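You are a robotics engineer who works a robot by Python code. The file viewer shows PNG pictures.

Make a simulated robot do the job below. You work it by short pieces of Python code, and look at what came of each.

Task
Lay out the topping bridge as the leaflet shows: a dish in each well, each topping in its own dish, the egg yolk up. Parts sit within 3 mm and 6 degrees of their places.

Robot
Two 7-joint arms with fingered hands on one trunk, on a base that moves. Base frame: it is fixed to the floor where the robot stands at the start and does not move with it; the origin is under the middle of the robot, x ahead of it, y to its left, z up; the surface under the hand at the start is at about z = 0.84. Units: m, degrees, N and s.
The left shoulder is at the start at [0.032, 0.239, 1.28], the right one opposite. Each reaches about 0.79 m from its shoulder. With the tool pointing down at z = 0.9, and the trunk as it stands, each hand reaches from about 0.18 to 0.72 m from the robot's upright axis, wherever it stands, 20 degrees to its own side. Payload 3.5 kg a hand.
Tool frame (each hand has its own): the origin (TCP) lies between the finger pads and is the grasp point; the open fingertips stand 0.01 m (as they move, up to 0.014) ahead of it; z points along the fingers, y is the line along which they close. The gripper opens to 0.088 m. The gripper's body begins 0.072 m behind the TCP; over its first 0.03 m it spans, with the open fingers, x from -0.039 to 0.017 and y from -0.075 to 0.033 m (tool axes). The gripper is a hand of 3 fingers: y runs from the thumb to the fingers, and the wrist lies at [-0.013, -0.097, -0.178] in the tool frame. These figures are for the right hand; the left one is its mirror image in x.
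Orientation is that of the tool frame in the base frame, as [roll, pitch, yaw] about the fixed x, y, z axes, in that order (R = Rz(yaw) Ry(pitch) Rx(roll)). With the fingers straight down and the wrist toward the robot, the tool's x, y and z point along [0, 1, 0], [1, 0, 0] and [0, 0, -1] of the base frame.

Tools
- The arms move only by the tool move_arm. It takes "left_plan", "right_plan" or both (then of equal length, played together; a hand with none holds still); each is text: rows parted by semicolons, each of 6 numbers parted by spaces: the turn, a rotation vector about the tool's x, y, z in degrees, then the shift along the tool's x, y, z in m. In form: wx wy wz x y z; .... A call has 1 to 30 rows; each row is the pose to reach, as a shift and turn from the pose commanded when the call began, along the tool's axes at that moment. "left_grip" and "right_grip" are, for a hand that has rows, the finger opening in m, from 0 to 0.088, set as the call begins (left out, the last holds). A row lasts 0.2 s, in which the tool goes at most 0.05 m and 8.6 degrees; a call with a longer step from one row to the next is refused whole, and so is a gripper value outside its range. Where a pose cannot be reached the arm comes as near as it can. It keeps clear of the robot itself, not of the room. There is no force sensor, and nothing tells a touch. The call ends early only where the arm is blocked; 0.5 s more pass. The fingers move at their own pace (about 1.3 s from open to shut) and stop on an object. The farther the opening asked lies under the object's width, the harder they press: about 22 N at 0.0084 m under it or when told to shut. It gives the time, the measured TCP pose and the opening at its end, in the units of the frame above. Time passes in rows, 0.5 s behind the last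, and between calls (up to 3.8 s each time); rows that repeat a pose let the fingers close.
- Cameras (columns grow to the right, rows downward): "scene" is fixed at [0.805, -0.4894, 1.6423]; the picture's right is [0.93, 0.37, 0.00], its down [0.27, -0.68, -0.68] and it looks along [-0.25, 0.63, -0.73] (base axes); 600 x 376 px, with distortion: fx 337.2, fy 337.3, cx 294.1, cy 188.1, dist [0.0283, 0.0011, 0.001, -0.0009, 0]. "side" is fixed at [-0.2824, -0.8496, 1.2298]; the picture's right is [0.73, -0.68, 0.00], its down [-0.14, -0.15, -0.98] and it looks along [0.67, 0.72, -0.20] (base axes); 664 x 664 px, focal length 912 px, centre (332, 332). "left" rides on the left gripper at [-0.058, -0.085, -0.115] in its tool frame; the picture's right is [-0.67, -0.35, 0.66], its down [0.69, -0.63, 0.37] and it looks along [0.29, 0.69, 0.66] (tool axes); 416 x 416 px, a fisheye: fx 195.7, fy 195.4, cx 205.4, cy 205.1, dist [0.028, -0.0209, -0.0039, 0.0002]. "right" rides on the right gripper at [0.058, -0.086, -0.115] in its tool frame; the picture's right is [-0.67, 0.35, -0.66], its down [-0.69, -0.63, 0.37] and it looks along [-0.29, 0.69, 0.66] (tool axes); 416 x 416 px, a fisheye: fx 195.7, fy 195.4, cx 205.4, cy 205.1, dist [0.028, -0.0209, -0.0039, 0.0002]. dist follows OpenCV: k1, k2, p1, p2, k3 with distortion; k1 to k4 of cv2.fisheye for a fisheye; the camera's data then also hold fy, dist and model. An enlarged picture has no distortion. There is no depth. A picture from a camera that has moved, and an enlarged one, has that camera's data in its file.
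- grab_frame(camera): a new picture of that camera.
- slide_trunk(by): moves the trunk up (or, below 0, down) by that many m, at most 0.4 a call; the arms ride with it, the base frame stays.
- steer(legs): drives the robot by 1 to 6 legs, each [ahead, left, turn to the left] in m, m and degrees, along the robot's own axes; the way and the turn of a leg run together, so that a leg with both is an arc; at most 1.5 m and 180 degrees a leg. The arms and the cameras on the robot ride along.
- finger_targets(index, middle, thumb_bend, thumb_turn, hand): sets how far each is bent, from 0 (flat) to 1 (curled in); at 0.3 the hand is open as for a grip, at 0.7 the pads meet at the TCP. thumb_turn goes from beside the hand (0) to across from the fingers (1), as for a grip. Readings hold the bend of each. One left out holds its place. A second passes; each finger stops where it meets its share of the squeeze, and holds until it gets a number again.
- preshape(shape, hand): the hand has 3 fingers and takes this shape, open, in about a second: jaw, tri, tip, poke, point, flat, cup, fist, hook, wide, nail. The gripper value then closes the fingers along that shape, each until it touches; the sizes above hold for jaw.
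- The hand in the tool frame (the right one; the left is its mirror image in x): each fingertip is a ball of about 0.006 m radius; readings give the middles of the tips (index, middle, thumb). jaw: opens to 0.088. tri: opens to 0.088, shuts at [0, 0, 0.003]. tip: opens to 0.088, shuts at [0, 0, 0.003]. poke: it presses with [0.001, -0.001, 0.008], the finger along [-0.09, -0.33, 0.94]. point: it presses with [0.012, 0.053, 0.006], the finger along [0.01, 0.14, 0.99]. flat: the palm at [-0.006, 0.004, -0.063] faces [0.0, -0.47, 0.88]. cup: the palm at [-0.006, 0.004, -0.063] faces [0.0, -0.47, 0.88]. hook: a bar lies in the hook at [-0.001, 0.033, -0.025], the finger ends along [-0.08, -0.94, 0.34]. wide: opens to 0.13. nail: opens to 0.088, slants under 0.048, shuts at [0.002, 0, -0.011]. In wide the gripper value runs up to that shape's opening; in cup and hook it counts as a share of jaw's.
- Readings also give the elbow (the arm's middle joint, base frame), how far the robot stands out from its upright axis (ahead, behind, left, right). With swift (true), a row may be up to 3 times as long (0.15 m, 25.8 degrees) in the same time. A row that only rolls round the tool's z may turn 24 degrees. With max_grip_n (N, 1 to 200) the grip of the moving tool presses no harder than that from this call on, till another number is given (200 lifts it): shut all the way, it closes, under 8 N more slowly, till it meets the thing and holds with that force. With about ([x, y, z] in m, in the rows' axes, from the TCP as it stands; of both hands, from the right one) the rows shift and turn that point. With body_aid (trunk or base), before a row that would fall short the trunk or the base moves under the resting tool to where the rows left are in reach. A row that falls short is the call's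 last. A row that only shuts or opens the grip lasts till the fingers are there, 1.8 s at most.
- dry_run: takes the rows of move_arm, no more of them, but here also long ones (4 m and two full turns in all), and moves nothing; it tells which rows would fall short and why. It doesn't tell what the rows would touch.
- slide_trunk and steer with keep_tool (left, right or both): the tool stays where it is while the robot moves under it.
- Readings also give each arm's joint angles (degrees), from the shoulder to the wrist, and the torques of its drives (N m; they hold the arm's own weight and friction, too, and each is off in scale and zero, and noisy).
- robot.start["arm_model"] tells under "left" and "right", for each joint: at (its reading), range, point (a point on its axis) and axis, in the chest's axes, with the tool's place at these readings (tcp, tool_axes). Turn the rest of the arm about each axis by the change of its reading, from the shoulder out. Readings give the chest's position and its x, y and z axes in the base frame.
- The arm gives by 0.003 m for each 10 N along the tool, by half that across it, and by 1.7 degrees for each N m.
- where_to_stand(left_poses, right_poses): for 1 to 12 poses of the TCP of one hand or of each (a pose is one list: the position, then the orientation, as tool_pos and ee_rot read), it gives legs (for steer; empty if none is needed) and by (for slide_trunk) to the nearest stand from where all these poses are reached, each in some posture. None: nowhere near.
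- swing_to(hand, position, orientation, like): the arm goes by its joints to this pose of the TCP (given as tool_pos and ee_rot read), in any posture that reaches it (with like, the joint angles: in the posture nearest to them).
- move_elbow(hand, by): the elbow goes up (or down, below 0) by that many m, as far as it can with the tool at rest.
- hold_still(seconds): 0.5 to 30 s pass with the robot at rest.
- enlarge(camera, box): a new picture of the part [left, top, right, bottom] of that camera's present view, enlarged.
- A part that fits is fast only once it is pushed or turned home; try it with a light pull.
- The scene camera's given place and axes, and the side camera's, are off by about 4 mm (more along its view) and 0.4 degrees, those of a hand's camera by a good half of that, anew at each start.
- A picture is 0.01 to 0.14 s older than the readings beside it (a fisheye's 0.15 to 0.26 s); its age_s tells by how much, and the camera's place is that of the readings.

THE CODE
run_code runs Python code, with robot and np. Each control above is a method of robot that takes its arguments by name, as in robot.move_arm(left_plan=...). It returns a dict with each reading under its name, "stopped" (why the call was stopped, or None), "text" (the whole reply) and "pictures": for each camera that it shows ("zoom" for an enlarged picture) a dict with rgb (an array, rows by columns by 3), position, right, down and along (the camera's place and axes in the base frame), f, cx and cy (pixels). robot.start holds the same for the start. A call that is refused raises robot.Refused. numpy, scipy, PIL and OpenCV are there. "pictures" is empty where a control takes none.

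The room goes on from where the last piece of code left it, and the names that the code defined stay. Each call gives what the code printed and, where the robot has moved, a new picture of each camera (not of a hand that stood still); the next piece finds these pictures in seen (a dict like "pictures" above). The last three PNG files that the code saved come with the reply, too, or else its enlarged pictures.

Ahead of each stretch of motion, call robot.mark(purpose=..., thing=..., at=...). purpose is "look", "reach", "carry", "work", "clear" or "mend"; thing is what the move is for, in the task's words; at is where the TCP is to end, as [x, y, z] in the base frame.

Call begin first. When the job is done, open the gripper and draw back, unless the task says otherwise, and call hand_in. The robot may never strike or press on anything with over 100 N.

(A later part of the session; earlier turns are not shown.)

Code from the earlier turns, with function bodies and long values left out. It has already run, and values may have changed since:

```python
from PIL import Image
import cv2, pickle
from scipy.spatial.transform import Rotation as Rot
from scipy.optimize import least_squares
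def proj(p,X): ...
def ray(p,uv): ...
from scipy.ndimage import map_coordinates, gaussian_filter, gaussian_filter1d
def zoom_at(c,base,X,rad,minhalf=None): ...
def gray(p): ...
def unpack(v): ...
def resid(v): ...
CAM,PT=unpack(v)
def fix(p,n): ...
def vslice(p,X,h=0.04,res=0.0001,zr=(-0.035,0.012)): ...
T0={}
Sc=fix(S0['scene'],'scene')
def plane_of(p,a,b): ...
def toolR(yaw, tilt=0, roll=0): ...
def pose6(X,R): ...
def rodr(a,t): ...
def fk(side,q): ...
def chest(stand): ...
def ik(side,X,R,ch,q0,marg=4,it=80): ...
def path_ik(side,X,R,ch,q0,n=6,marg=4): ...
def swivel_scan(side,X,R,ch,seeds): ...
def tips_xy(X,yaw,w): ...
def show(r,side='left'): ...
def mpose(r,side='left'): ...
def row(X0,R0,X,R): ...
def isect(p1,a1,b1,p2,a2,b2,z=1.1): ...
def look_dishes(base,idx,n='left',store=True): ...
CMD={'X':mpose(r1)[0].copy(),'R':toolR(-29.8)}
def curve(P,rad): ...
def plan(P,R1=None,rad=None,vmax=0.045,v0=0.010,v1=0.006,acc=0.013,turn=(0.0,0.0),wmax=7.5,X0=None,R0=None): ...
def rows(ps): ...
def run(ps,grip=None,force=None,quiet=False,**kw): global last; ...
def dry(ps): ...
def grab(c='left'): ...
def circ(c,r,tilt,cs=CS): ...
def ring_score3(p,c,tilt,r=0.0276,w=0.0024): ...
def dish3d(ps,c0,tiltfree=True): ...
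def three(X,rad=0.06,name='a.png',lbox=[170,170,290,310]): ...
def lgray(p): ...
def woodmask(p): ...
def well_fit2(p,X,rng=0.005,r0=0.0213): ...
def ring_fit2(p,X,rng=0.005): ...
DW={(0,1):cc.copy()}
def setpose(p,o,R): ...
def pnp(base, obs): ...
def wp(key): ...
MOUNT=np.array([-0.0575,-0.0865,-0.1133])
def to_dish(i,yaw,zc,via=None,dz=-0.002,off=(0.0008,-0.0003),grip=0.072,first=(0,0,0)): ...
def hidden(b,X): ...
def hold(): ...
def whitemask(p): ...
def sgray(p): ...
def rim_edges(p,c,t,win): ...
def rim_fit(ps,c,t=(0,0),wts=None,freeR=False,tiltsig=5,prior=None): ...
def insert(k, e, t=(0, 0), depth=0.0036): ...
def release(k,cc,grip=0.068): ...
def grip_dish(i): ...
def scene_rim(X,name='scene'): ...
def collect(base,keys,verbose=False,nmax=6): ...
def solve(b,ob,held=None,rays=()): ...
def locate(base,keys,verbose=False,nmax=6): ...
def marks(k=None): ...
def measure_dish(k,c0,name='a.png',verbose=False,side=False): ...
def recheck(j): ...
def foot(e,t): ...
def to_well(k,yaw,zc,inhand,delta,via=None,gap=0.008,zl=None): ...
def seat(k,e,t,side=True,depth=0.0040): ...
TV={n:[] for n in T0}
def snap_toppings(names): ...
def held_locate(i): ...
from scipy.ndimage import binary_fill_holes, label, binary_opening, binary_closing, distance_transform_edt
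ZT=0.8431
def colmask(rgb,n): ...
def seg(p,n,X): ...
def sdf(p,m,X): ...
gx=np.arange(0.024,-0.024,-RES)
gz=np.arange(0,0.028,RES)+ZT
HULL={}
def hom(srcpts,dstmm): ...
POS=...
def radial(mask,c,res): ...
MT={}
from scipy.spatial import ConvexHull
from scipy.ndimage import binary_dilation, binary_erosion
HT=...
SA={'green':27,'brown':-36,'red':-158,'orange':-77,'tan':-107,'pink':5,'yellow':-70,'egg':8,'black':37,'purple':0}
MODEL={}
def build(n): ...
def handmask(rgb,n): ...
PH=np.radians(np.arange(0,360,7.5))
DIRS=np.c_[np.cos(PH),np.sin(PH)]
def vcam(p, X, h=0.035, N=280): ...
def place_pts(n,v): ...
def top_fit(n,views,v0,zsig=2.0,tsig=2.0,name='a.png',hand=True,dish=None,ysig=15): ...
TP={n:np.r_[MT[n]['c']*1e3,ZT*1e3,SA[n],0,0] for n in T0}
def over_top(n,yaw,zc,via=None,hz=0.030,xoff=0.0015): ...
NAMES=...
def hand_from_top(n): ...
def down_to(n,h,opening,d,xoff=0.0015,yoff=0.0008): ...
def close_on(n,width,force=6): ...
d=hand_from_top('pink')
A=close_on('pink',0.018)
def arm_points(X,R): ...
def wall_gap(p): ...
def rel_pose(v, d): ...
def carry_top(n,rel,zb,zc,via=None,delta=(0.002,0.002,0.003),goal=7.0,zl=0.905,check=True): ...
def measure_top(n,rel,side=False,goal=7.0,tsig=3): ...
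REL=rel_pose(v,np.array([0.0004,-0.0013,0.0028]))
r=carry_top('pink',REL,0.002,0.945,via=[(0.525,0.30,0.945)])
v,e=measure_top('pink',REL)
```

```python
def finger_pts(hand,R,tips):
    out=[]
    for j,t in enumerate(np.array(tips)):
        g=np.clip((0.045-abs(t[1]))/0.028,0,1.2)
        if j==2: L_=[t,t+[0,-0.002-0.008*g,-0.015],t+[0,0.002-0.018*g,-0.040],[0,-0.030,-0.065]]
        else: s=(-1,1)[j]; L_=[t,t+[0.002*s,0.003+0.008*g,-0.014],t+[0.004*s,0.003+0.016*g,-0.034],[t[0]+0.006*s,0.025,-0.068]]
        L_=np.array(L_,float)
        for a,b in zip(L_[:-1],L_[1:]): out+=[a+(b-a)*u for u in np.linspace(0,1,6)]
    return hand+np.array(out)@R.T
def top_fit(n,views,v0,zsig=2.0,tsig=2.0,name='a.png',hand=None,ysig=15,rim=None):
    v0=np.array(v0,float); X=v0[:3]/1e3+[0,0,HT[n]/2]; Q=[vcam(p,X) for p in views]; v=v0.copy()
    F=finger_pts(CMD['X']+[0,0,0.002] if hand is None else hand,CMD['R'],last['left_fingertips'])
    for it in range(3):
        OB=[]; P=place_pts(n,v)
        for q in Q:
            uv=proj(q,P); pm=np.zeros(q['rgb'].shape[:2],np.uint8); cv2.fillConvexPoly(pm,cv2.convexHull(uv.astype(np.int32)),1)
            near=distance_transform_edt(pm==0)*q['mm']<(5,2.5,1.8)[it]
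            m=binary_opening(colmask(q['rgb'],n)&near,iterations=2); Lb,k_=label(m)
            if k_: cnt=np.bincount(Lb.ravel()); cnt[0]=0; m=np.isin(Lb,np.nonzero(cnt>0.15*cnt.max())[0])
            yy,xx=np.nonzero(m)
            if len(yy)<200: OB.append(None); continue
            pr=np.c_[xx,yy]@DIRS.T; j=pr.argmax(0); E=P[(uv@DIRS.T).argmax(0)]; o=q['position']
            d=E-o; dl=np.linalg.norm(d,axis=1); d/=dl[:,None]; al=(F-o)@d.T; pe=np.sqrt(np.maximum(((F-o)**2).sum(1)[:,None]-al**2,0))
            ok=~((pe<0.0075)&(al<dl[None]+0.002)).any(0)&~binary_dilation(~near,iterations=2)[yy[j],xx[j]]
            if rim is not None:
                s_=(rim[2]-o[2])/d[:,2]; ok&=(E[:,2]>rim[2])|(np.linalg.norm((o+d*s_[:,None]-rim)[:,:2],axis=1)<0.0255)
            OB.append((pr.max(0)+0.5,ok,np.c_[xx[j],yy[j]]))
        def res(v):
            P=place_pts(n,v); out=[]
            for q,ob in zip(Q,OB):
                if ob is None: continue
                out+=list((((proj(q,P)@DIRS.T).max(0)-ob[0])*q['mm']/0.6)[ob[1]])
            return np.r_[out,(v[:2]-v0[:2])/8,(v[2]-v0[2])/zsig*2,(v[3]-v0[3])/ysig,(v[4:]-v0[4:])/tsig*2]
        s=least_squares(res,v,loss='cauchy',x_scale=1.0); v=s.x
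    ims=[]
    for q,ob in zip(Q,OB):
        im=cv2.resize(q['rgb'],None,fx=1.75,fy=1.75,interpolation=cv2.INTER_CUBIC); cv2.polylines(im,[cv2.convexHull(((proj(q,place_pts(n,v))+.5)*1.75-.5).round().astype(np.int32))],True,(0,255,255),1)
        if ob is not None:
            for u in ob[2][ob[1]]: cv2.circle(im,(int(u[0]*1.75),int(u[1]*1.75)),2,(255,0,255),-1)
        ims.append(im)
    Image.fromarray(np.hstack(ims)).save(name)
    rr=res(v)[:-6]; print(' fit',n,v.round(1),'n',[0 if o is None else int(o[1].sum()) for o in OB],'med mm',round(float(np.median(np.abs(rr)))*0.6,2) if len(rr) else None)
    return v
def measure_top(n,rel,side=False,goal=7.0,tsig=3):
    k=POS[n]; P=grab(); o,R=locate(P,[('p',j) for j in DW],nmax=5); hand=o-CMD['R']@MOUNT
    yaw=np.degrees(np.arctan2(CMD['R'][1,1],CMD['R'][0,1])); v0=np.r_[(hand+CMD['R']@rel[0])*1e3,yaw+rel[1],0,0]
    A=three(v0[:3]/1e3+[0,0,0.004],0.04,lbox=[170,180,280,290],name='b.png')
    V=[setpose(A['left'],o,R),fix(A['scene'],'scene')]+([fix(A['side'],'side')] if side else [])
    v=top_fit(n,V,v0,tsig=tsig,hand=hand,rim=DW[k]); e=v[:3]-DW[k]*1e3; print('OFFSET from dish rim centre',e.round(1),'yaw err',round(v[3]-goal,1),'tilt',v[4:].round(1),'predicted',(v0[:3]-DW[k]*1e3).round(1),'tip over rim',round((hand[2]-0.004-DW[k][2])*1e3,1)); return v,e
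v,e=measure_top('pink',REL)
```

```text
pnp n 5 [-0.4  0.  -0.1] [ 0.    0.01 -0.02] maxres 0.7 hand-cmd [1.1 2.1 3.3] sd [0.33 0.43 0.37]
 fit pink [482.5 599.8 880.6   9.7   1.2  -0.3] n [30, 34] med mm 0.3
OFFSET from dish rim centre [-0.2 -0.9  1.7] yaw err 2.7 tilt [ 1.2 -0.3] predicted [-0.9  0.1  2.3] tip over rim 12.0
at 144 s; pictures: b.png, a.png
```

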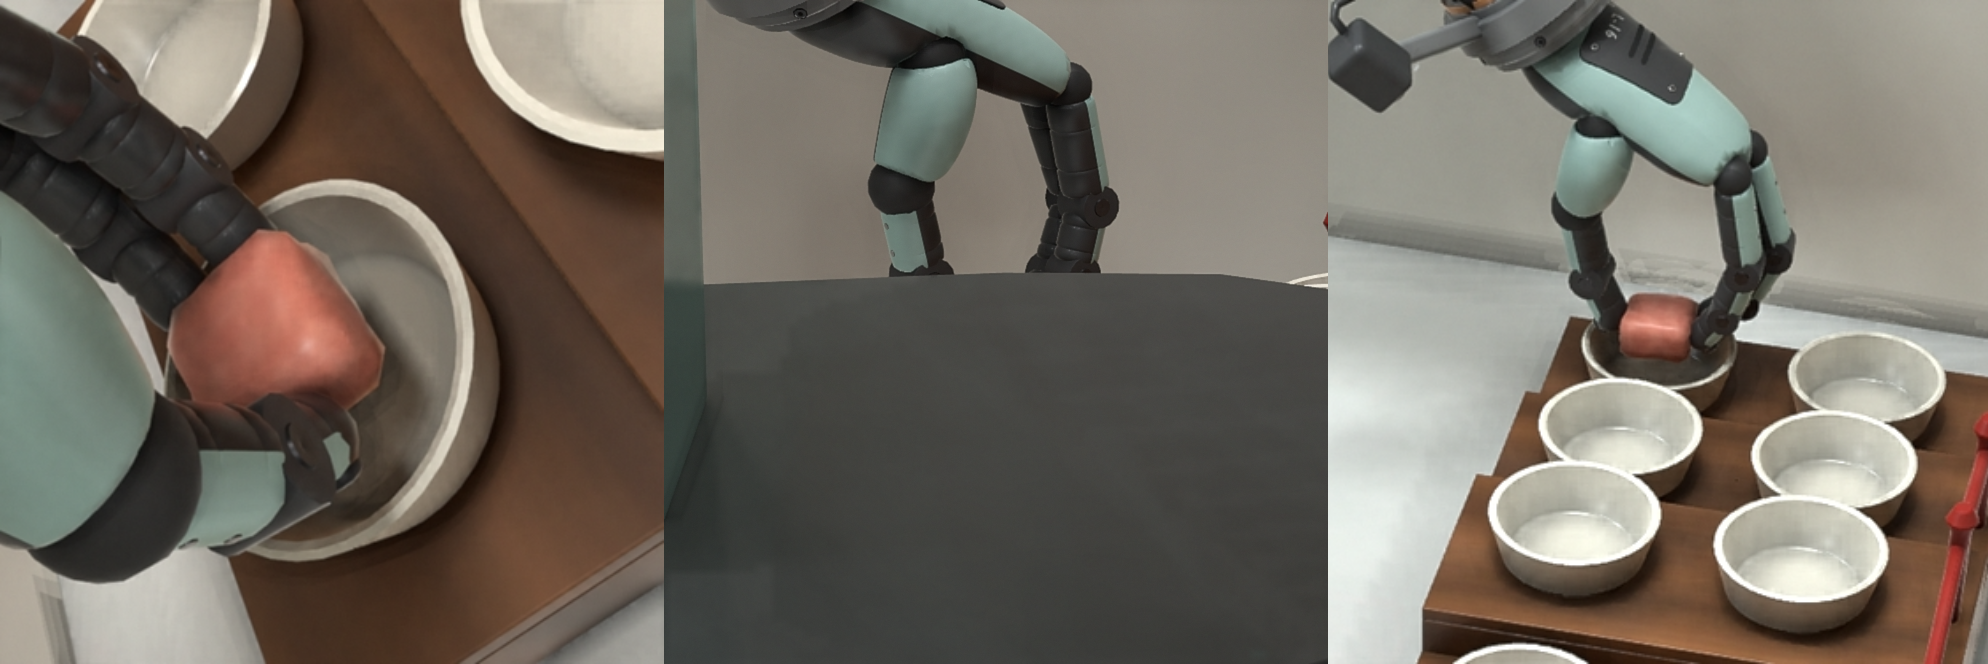

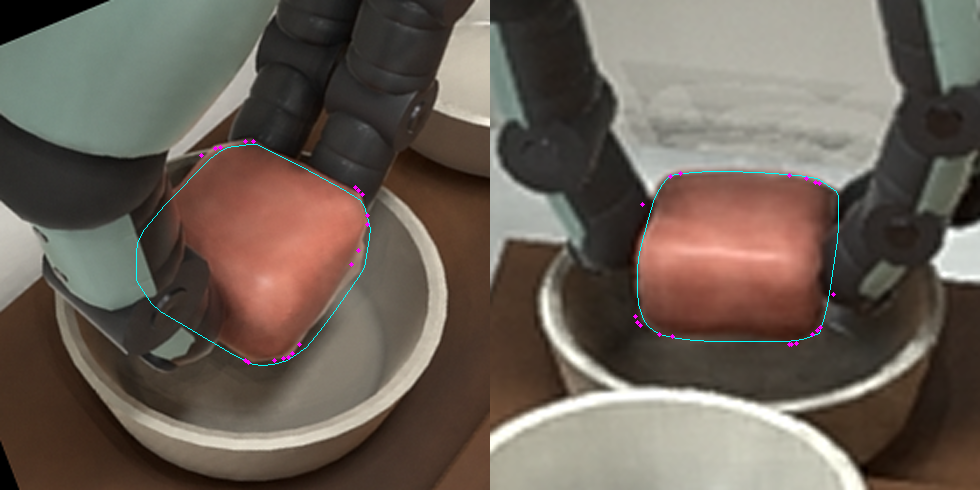

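```python
def lower_top(n,v,e,dz,goal=7.0,gain=1.0,tilt=False):
    c=CMD['X']+CMD['R']@REL[0]; Rz=Rot.from_euler('z',(goal-v[3])*gain,degrees=True).as_matrix()
    if tilt: Rz=Rz@Rot.from_euler('xy',v[4:6],degrees=True).as_matrix().T
    Xn=c+[-e[0]/1e3,-e[1]/1e3,-dz]+Rz@(CMD['X']-c)
    tq=np.array(last['left_joint torques']); r=run(plan([Xn],Rz@CMD['R'],v0=0.003,v1=0.001,acc=0.002,wmax=4)); print(' dtorque',(np.array(r['left_joint torques'])-tq).round(1)); return r
def let_go(n,grip):
    robot.mark(purpose='clear',thing=NAMES[n]+' in its dish',at=(CMD['X']+[0,0,0.04]).tolist())
    r=run(hold(),grip=grip); print(' tips',r['left_fingertips'])
def in_dish(n,v0=None,left=True,side=False,goal=7.0,name='a.png'):
    k=POS[n]; v0=np.r_[DW[k]*1e3-[0,0,15],goal,0,0] if v0 is None else v0; X=v0[:3]/1e3+[0,0,0.008]; V=[]; hand=None
    if left:
        P=grab(); o,R=locate(P,[('p',j) for j in DW],nmax=5); hand=o-CMD['R']@MOUNT; V.append(setpose(zoom_at('left',P,X,0.04),o,R))
    V.append(fix(zoom_at('scene',Sc,X,0.04),'scene'))
    v=top_fit(n,V,v0,zsig=0.4,tsig=1.5,hand=hand,rim=DW[k],name=name); print('LANDED',n,(v[:3]-DW[k]*1e3).round(1),'vs well',(v[:2]-PT[('w',k)][:2]*1e3).round(1),'yaw err',round(v[3]-goal,1),'tilt',v[4:].round(1)); return v
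r=lower_top('pink',v,e,0.006)
let_go('pink',0.030)
vl=in_dish('pink')
```

```text
t 144.7 rows 3 cmd [0.4806 0.5975 0.8855] err mm [-0.1  1.7  1.8] deg [-0.04  0.3   0.23] w 0.0253 q [-44.2, 41.5, 45.5, 78.6, 90.9, -52.0, -11.1] elbow [0.1446, 0.4548, 1.1354]
 dtorque [-0.8 -0.6  0.1  0.5 -0.   0.2  0.1]
t 145.8 rows 1 cmd [0.4806 0.5975 0.8855] err mm [0.5 1.1 1.6] deg [ 0.   -0.   -0.07] w 0.0284 q [-44.2, 41.4, 45.6, 78.6, 91.2, -51.9, -11.8] elbow [0.1412, 0.4554, 1.1348]
 tips [[-0.005, 0.0201, 0.0028], [0.0096, 0.0199, 0.0036], [0.0003, -0.0182, 0.002]]
 pnp n 5 [ 0.1 -0.2 -0.2] [ 0.01  0.05 -0.01] maxres 1.6 hand-cmd [0.2 1.  2.9] sd [0.36 0.45 0.37]
 fit pink [484.6 604.2 865.1  16.3  -0.1   0. ] n [12, 10] med mm 0.24
LANDED pink [  1.9   3.6 -13.7] vs well [1.1 3.2] yaw err 9.3 tilt [-0.1  0. ]
at 146 s; pictures: scene, left, side, a.png
```

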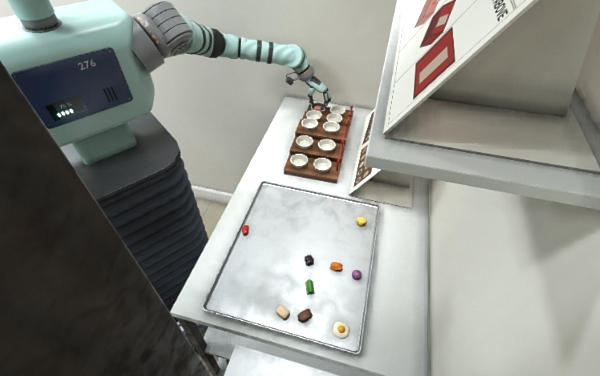

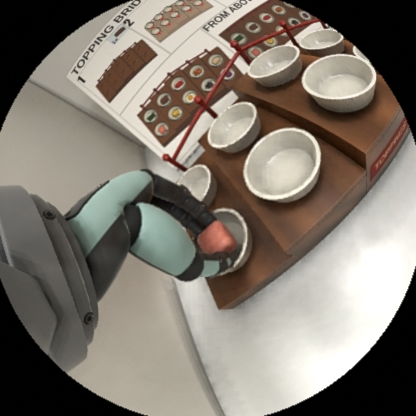

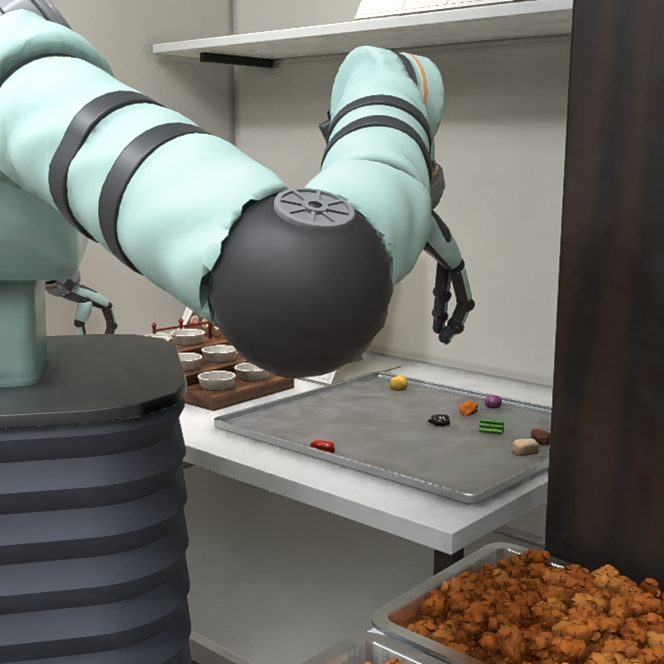

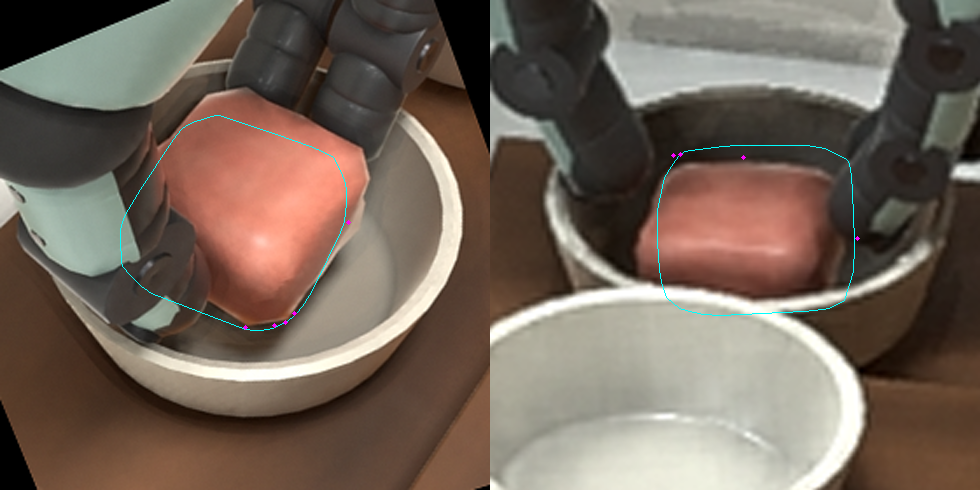

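```python
vl=in_dish('pink')
print(robot.grab_frame(camera='scene')['text'])
```

```text
pnp n 5 [ 0.1 -0.2 -0.2] [ 0.01  0.05 -0.01] maxres 1.6 hand-cmd [0.2 1.  2.9] sd [0.36 0.45 0.38]
 fit pink [482.9 602.5 863.8  -2.7  -0.1   0.2] n [9, 6] med mm 0.25
LANDED pink [  0.1   1.8 -15. ] vs well [-0.7  1.5] yaw err -9.7 tilt [-0.1  0.2]
taken
at 146 s; pictures: a.png
```

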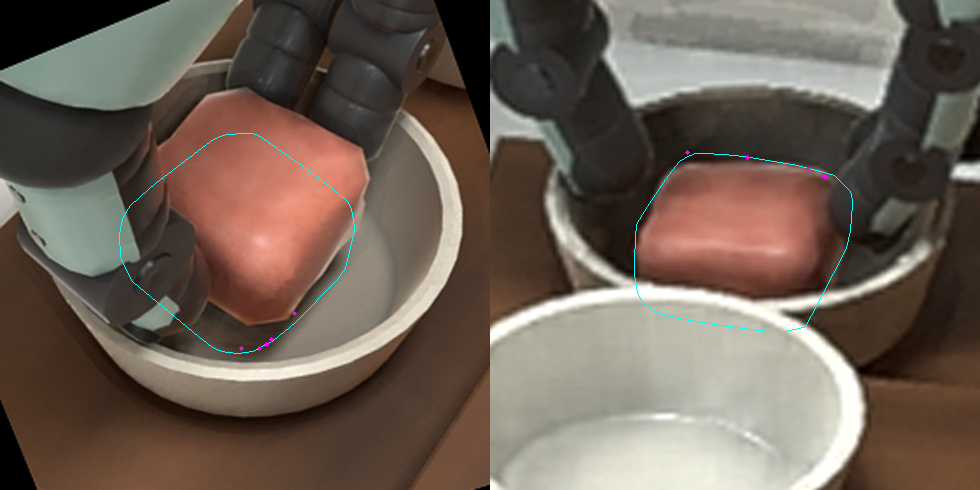

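```python
last=robot.hold_still(seconds=0.5); print(last['left_width'],last['left_fingertips'])
_cm=colmask
def colmask(rgb,n):
    if n=='pink':
        a=gaussian_filter(rgb.astype(np.float32),(0.8,0.8,0))+1; return (a[...,0]>a[...,1]*1.38)&(a[...,0]>48)&(a[...,1]<a[...,2]*1.4)
    return _cm(rgb,n)
vl=in_dish('pink')
```

```text
0.0285 [[-0.005, 0.0201, 0.0028], [0.0096, 0.0199, 0.0036], [0.0003, -0.0182, 0.002]]
 pnp n 5 [ 0.6  0.5 -0.3] [0.05 0.01 0.14] maxres 1.5 hand-cmd [0.6 1.6 2.9] sd [0.37 0.44 0.41]
 fit pink [482.9 600.3 863.1   5.8  -9.6   0.1] n [34, 15] med mm 0.27
LANDED pink [  0.2  -0.4 -15.7] vs well [-0.7 -0.7] yaw err -1.2 tilt [-9.6  0.1]
at 146 s; pictures: scene, side, a.png
```

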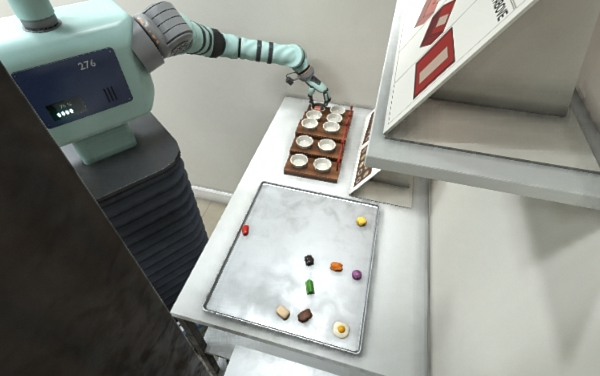

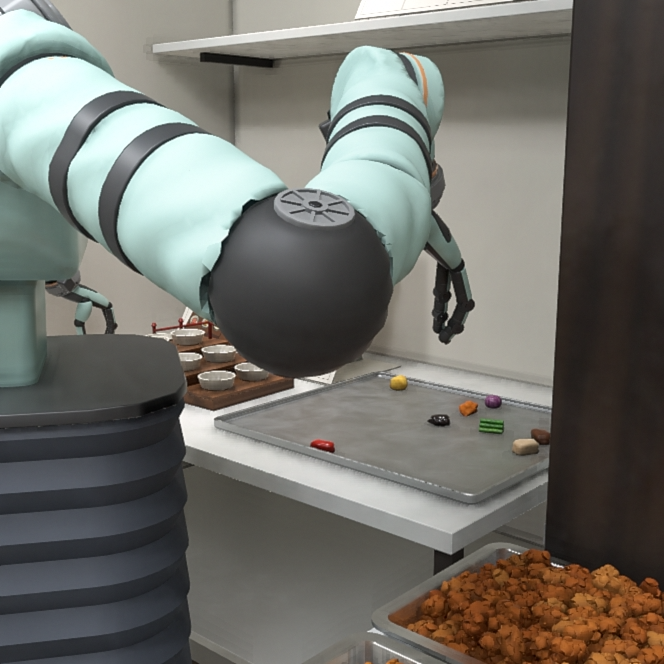

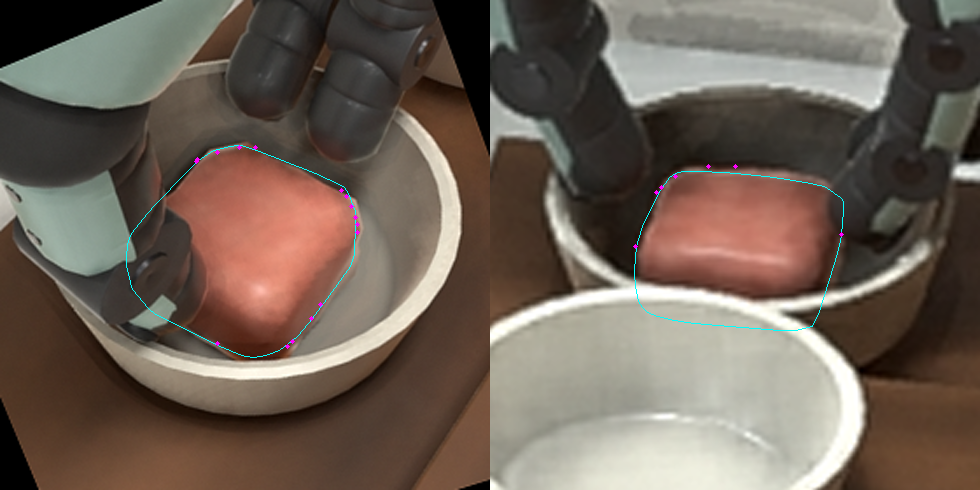

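```python
def in_dish(n,v0=None,left=True,side=False,goal=7.0,name='a.png',tsig=0.15,scene=True):
    k=POS[n]; v0=np.r_[DW[k]*1e3-[0,0,15.3],goal,0,0] if v0 is None else v0; X=v0[:3]/1e3+[0,0,0.008]; V=[]; hand=None
    if left:
        P=grab(); o,R=locate(P,[('p',j) for j in DW],nmax=5); hand=o-CMD['R']@MOUNT; V.append(setpose(zoom_at('left',P,X,0.04),o,R))
    if scene: V.append(fix(zoom_at('scene',Sc,X,0.04),'scene'))
    v=top_fit(n,V,v0,zsig=0.2,tsig=tsig,hand=hand,rim=DW[k],name=name); print('LANDED',n,(v[:3]-DW[k]*1e3).round(1),'vs well',(v[:2]-PT[('w',k)][:2]*1e3).round(1),'yaw err',round(v[3]-goal,1),'tilt',v[4:].round(1)); return v
def held_fit(n,A,d,names=('side','scene')):
    v=top_fit(n,[fix(A[m],m) for m in names],TP[n],hand=CMD['X']+d,zsig=1,tsig=1.5); print(' moved',(v-TP[n]).round(1)); return v
n='green'
r=over_top(n,27,0.945,via=[(0.53,0.30,0.945),(0.62,0.08,0.93)])
d=hand_from_top(n)
r=down_to(n,0.0095,0.034,d)
A=close_on(n,0.008)
v=held_fit(n,A,d)
```

```text
22 every row is in reach
t 151.8 rows 22 cmd [ 0.7013 -0.1086  0.8831] err mm [-1.5  0.5  1. ] deg [ 0.18  0.09 -0.  ] w 0.0287 q [45.1, 9.0, -17.6, 55.2, 18.3, -102.8, 111.0] elbow [0.4194, 0.078, 1.0781]
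 fit green [ 698.2 -104.7  843.1   28.8    0.     0. ] n [24] med mm 0.12
 hand-cmd [ 2.2 -0.9  0.3] yaw seen 28.8
t 152.9 rows 4 cmd [ 0.6998 -0.108   0.8546] err mm [-1.3  0.8  0.7] deg [ 0.18  0.09 -0.  ] w 0.0324 q [45.2, 8.7, -19.7, 49.8, 16.2, -96.4, 111.2] elbow [0.417, 0.0773, 1.079]
 dtorque [-0.   0.1  0.1  0.1  0.1 -0.2 -0.1] [[-0.005, 0.0221, 0.0037], [0.0087, 0.023, 0.0029], [-0.0003, -0.0241, 0.0033]]
t 154.0 rows 1 cmd [ 0.6998 -0.108   0.8546] err mm [-0.5  1.7  3.1] deg [ 0.18  0.09 -0.  ] w 0.0127 q [45.2, 8.7, -19.7, 49.8, 16.2, -96.5, 111.1] elbow [0.417, 0.0773, 1.079]
 tips [[-0.0054, 0.0132, 0.0023], [0.0095, 0.0128, 0.0036], [0.0003, -0.0109, 0.0034]] [0.64, 0.64, 0.65, 1.0]
 fit green [ 702.  -106.5  843.    29.1    0.     0.1] n [40, 34] med mm 0.13
 moved [ 0.6  0.4 -0.1  2.1  0.   0.1]
at 154 s; pictures: scene, left, side, c.png, b.png, a.png
```

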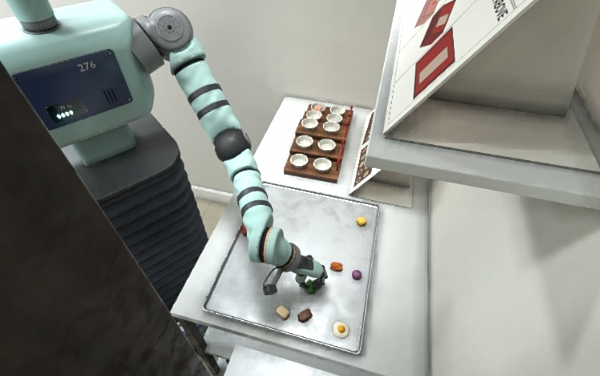

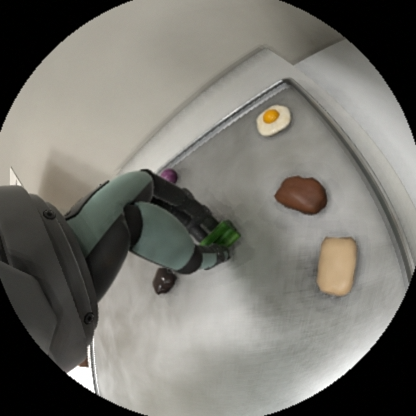

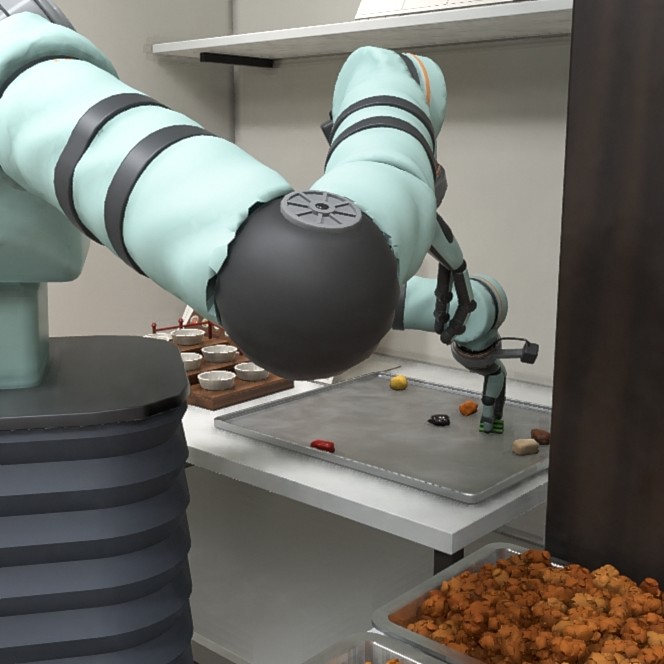

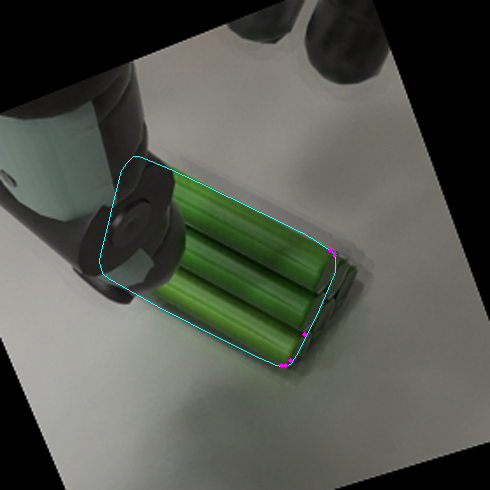

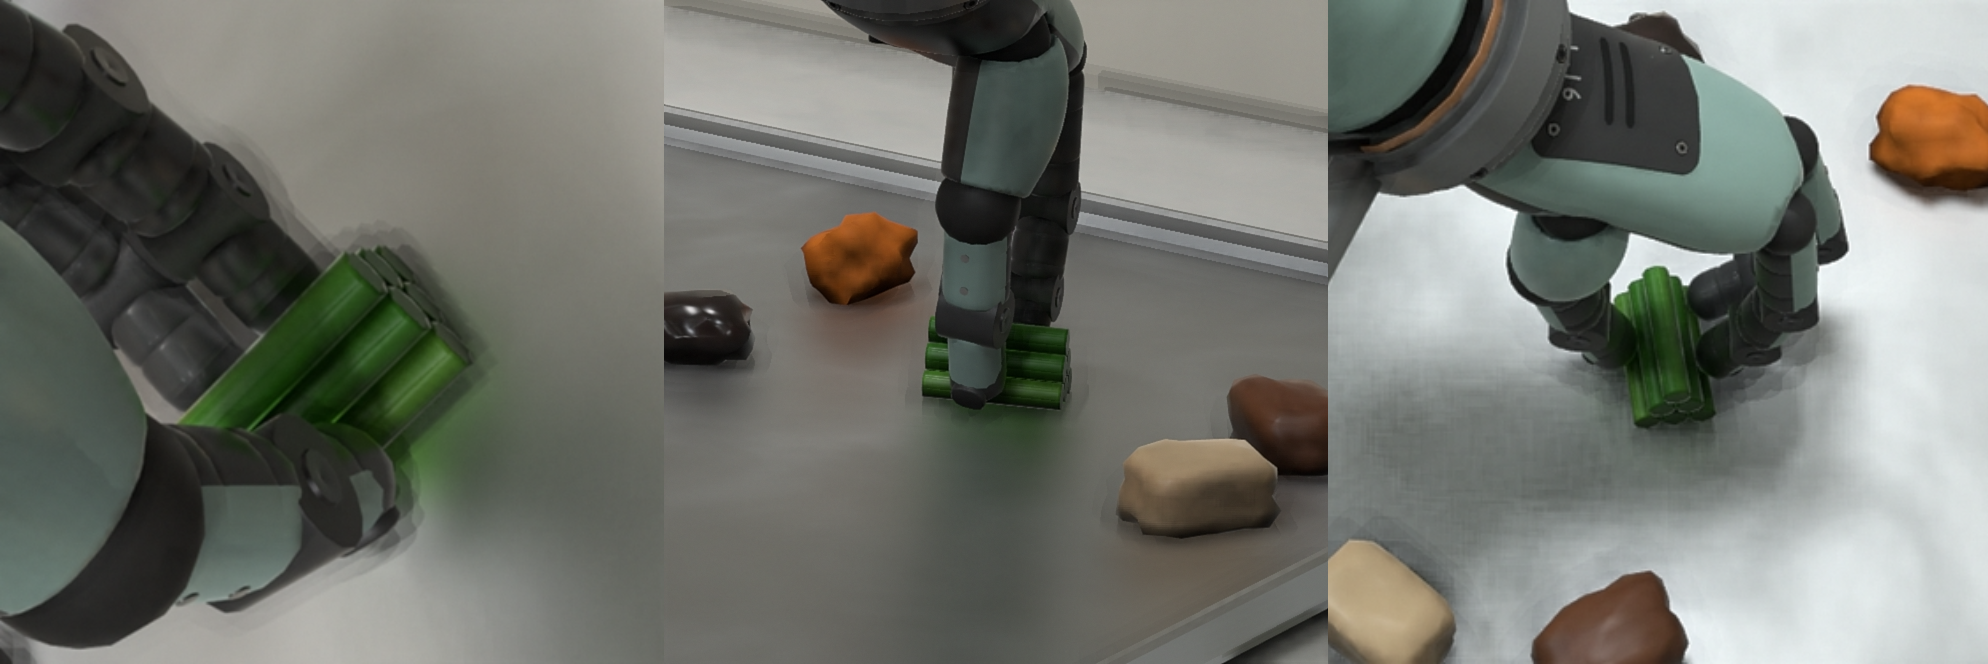

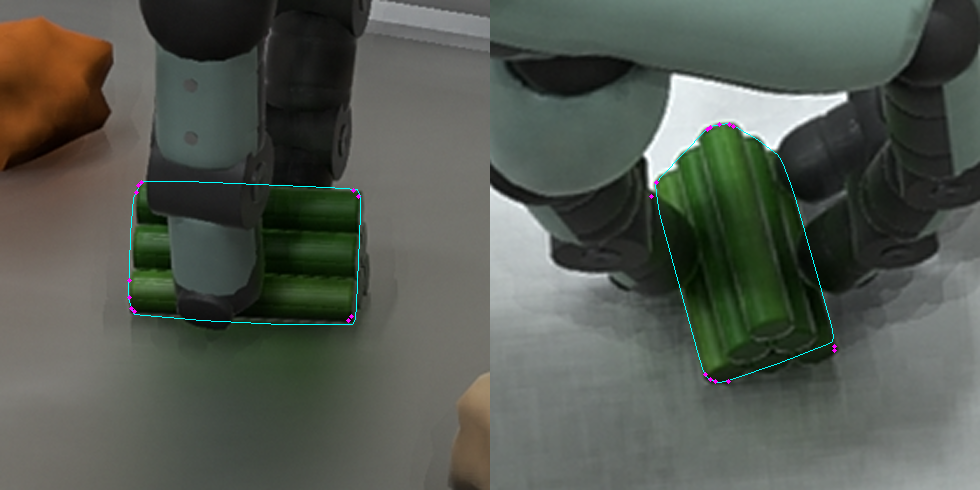

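```python
robot.mark(purpose='carry',thing='green stalks topping to its dish',at=(DW[POS[n]]+[0,0,0.008]).tolist())
Xg=CMD['X'].copy()
r=run(plan([CMD['X']+[0,0,0.022]],v0=0.003,v1=0.003,acc=0.003)); print(r['left_fingertips'])
A=three(np.r_[TP[n][:2]/1e3,0.875],0.035,lbox=[175,185,265,275],name='b.png')
v0=v+[0,0,19.5,0,0,0]
v=top_fit(n,[fix(A[m],m) for m in ('side','scene')],v0,hand=CMD['X']+d,zsig=4,tsig=4); print(v-TP[n])
```

```text
t 155.2 rows 4 cmd [ 0.6998 -0.108   0.8766] err mm [-1.1  1.6  0.9] deg [ 0.18  0.09 -0.  ] w 0.008 q [45.0, 9.7, -19.4, 54.7, 19.4, -102.0, 111.9] elbow [0.4231, 0.0804, 1.0767]
[[-0.005, 0.0098, 0.0029], [0.009, 0.0092, 0.0031], [-0.0003, -0.0094, 0.0017]]
 fit green [ 701.1 -106.8  843.2   27.9    1.3    0.2] n [32, 13] med mm 0.14
[-0.2482  0.1601  0.0519  0.8638  1.3254  0.2431]
at 155 s; pictures: scene, left, side, b.png, a.png
```

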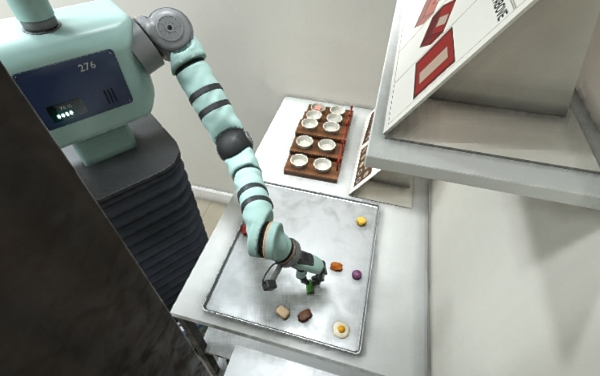

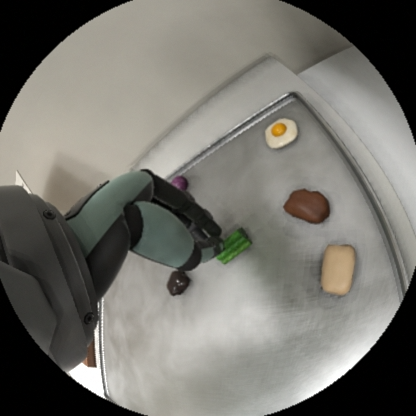

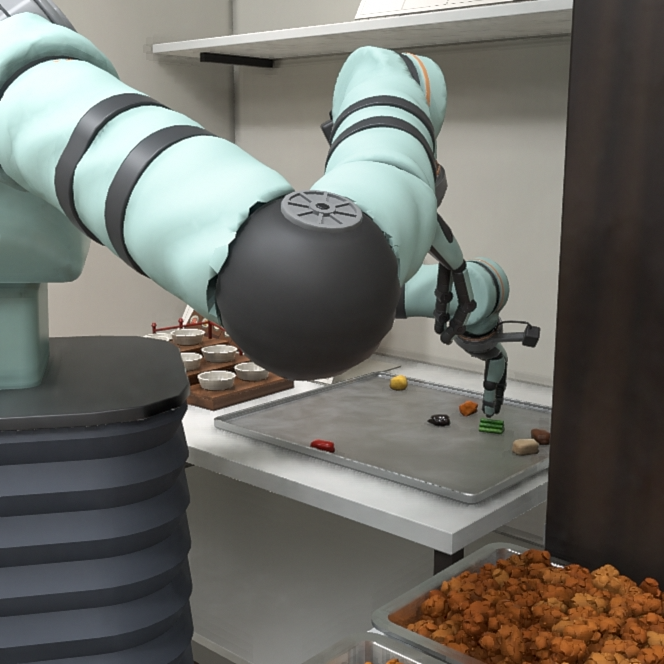

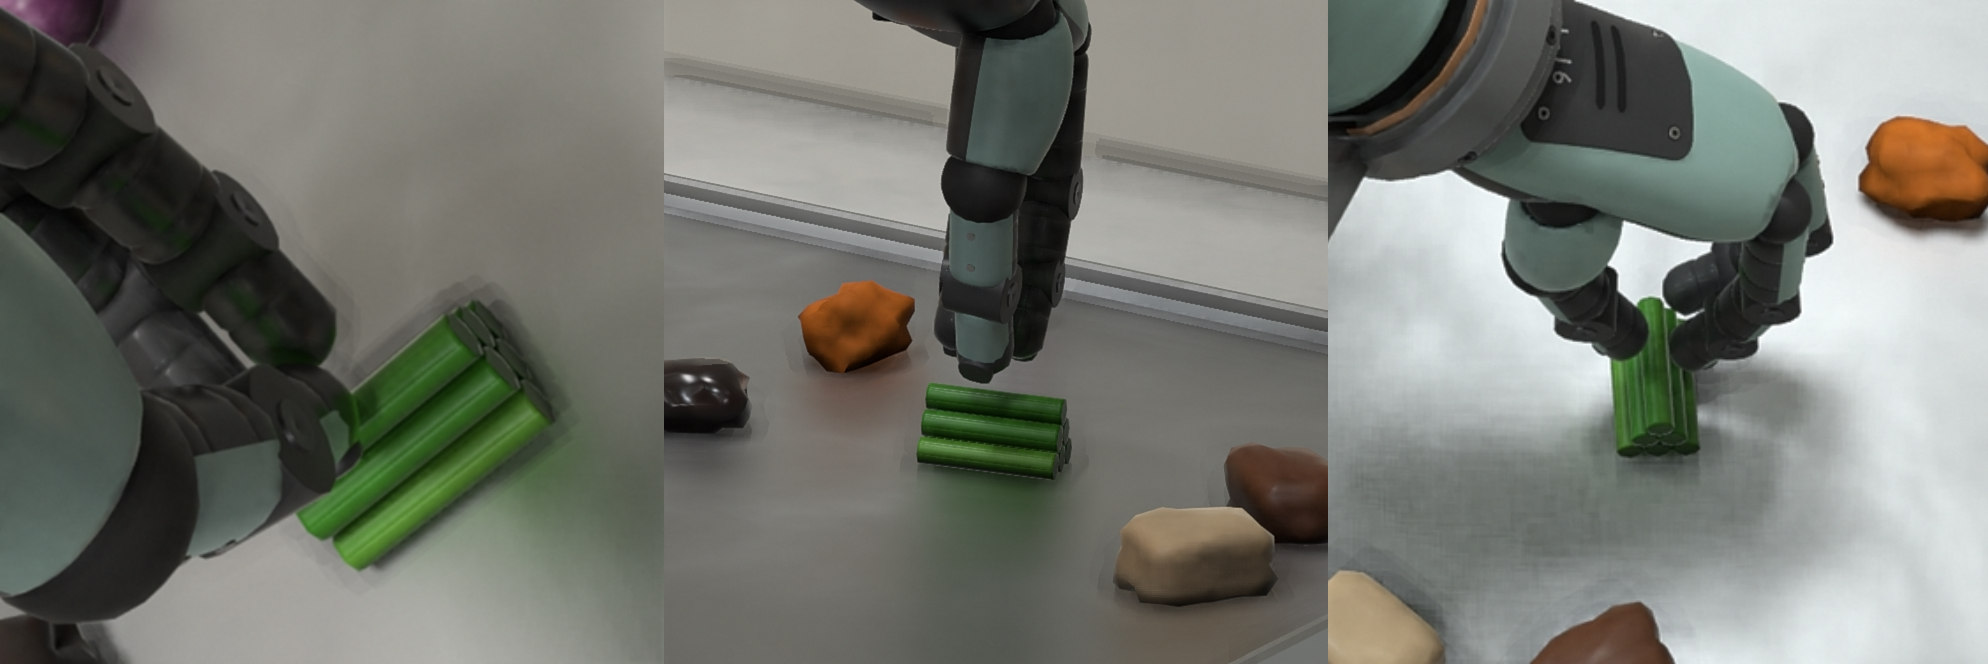

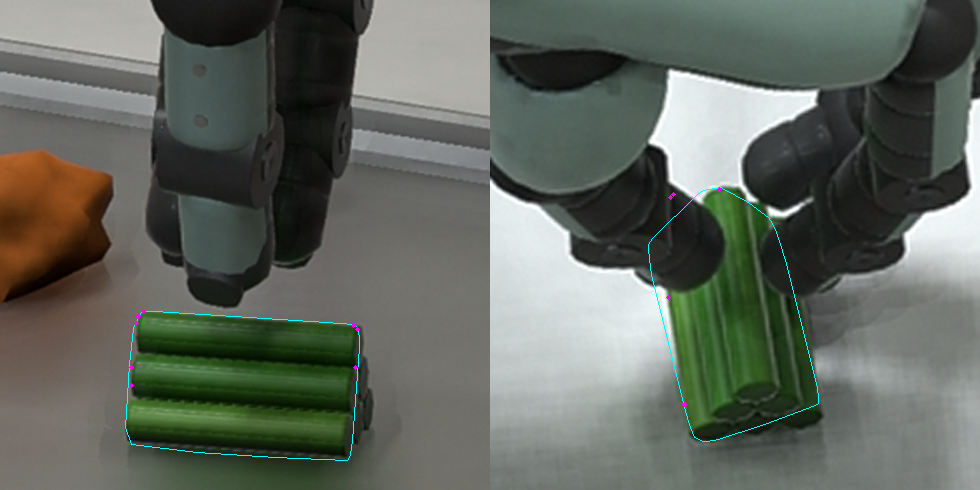

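```python
pts=[]
rc=0.00335
for (a,b) in [(-2,0),(0,0),(2,0),(-1,1),(1,1),(0,2)]:
    for t_ in np.linspace(0,2*np.pi,16,endpoint=False):
        for e_ in (-0.016,0.016): pts.append([a*rc+rc*np.cos(t_),e_,rc+b*rc*1.65+rc*np.sin(t_)])
pts=np.array(pts); MODEL['green']=pts[ConvexHull(pts).vertices]
_cm2=colmask
def colmask(rgb,n):
    if n=='green':
        a=gaussian_filter(rgb.astype(np.float32),(0.8,0.8,0))+1; return (a[...,1]>a[...,0]*1.15)&(a[...,1]>a[...,2]*1.35)
    return _cm2(rgb,n)
v=top_fit(n,TV['green'],TP[n],zsig=0.2,tsig=0.1,hand=np.array([0,0,2.]),name='c.png')
v=top_fit(n,[fix(A[m],m) for m in ('side','scene')],v,hand=CMD['X']+[0,0,0.002],zsig=0.2,tsig=0.1); TP[n]=np.r_[v[:2],ZT*1e3,v[3],0,0]
yaw=TP[n][3]-90; Rg=toolR(yaw); d=np.array([0.0003,0.0003,0.002])
G=np.r_[TP[n][:2]/1e3-d[:2],ZT+0.0078+0.002]-Rg@np.array([0.0015,0.0008,0]); X=CMD['X']; y0=27
ps=[]
for u in np.linspace(0,1,13)[1:]:
    s=0.5*u+0.5*u*u*(3-2*u); ps.append((X+np.r_[(G-X)[:2]*s,0.003*np.sin(np.pi*u)],toolR(y0+(yaw-y0)*s)))
print(max(np.degrees(np.linalg.norm(Rot.from_matrix(a[1].T@b[1]).as_rotvec())) for a,b in zip(ps[:-1],ps[1:])))
ps=[]
for u in np.linspace(0,1,15)[1:]:
    s=0.6*u+0.4*u*u*(3-2*u); ps.append((X+np.r_[(G-X)[:2]*s,0.0],toolR(y0+(yaw-y0)*s)))
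ps+=plan([G],Rg,X0=ps[-1][0],R0=Rg,v0=0.005,v1=0.002,acc=0.005)
print(len(ps),dry(ps))
```

```text
fit green [ 701.5 -107.2  843.    27.6   -0.     0. ] n [48, 48, 48, 48, 48] med mm 0.32
 fit green [ 702.6 -106.6  843.    22.3    0.     0. ] n [40, 27] med mm 0.33
9.804655111269755
18 every row is in reach
at 155 s; pictures: scene, side, a.png
```

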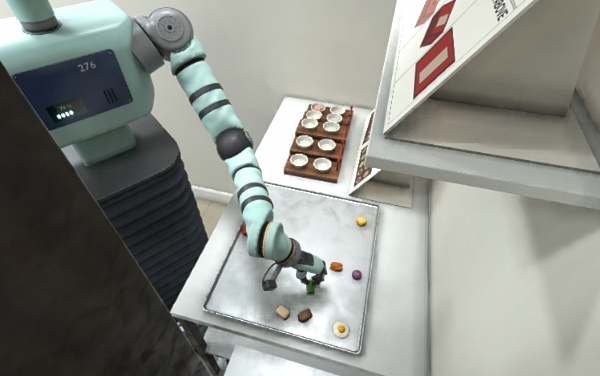

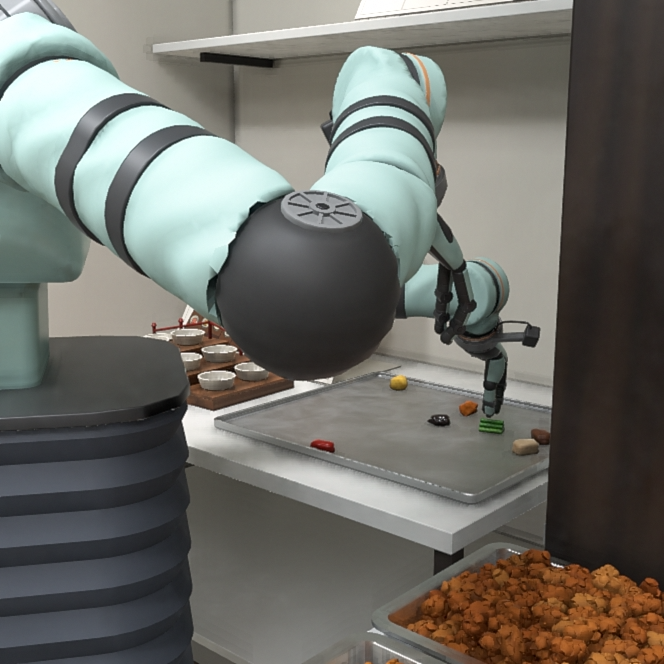

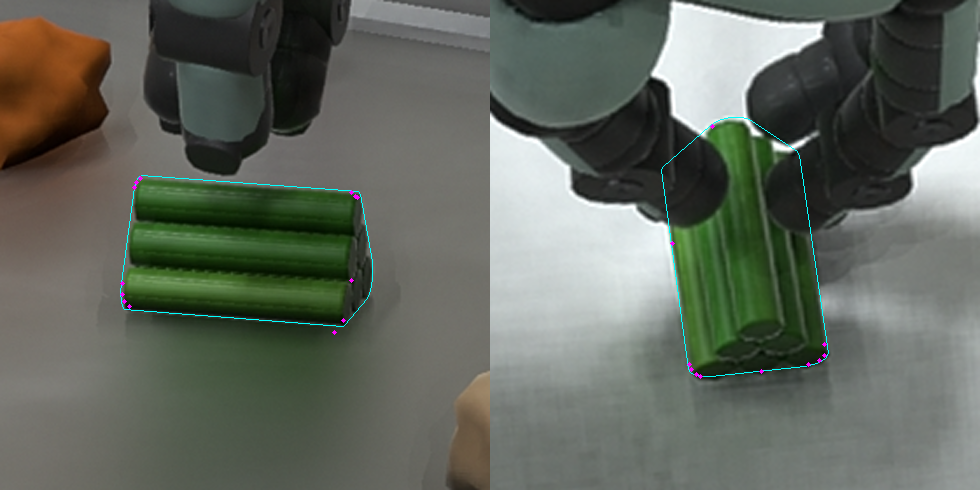

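```python
robot.mark(purpose='mend',thing='green stalks topping, gripped anew by its ends',at=G.tolist())
r=run(ps,grip=0.045); print(r['left_fingertips'])
d2=hand_from_top(n)
A=three(np.r_[TP[n][:2]/1e3,0.858],0.035,lbox=[175,185,275,285],name='b.png')
```

```text
t 159.2 rows 18 cmd [ 0.7007 -0.1067  0.8529] err mm [-0.4  0.8  1.4] deg [ 0.    0.   -0.05] w 0.0443 q [43.1, 31.1, -34.5, 53.4, 80.6, -54.7, -15.7] elbow [0.463, 0.1742, 1.1007]
[[-0.0049, 0.0283, 0.0036], [0.0082, 0.0282, 0.0032], [0.0008, -0.029, 0.0021]]
 fit green [ 703.3 -107.7  843.1   23.7    0.    -0. ] n [27] med mm 0.14
 hand-cmd [-0.5  4.1  3.4] yaw seen 23.7
at 159 s; pictures: scene, left, side, c.png, b.png
```

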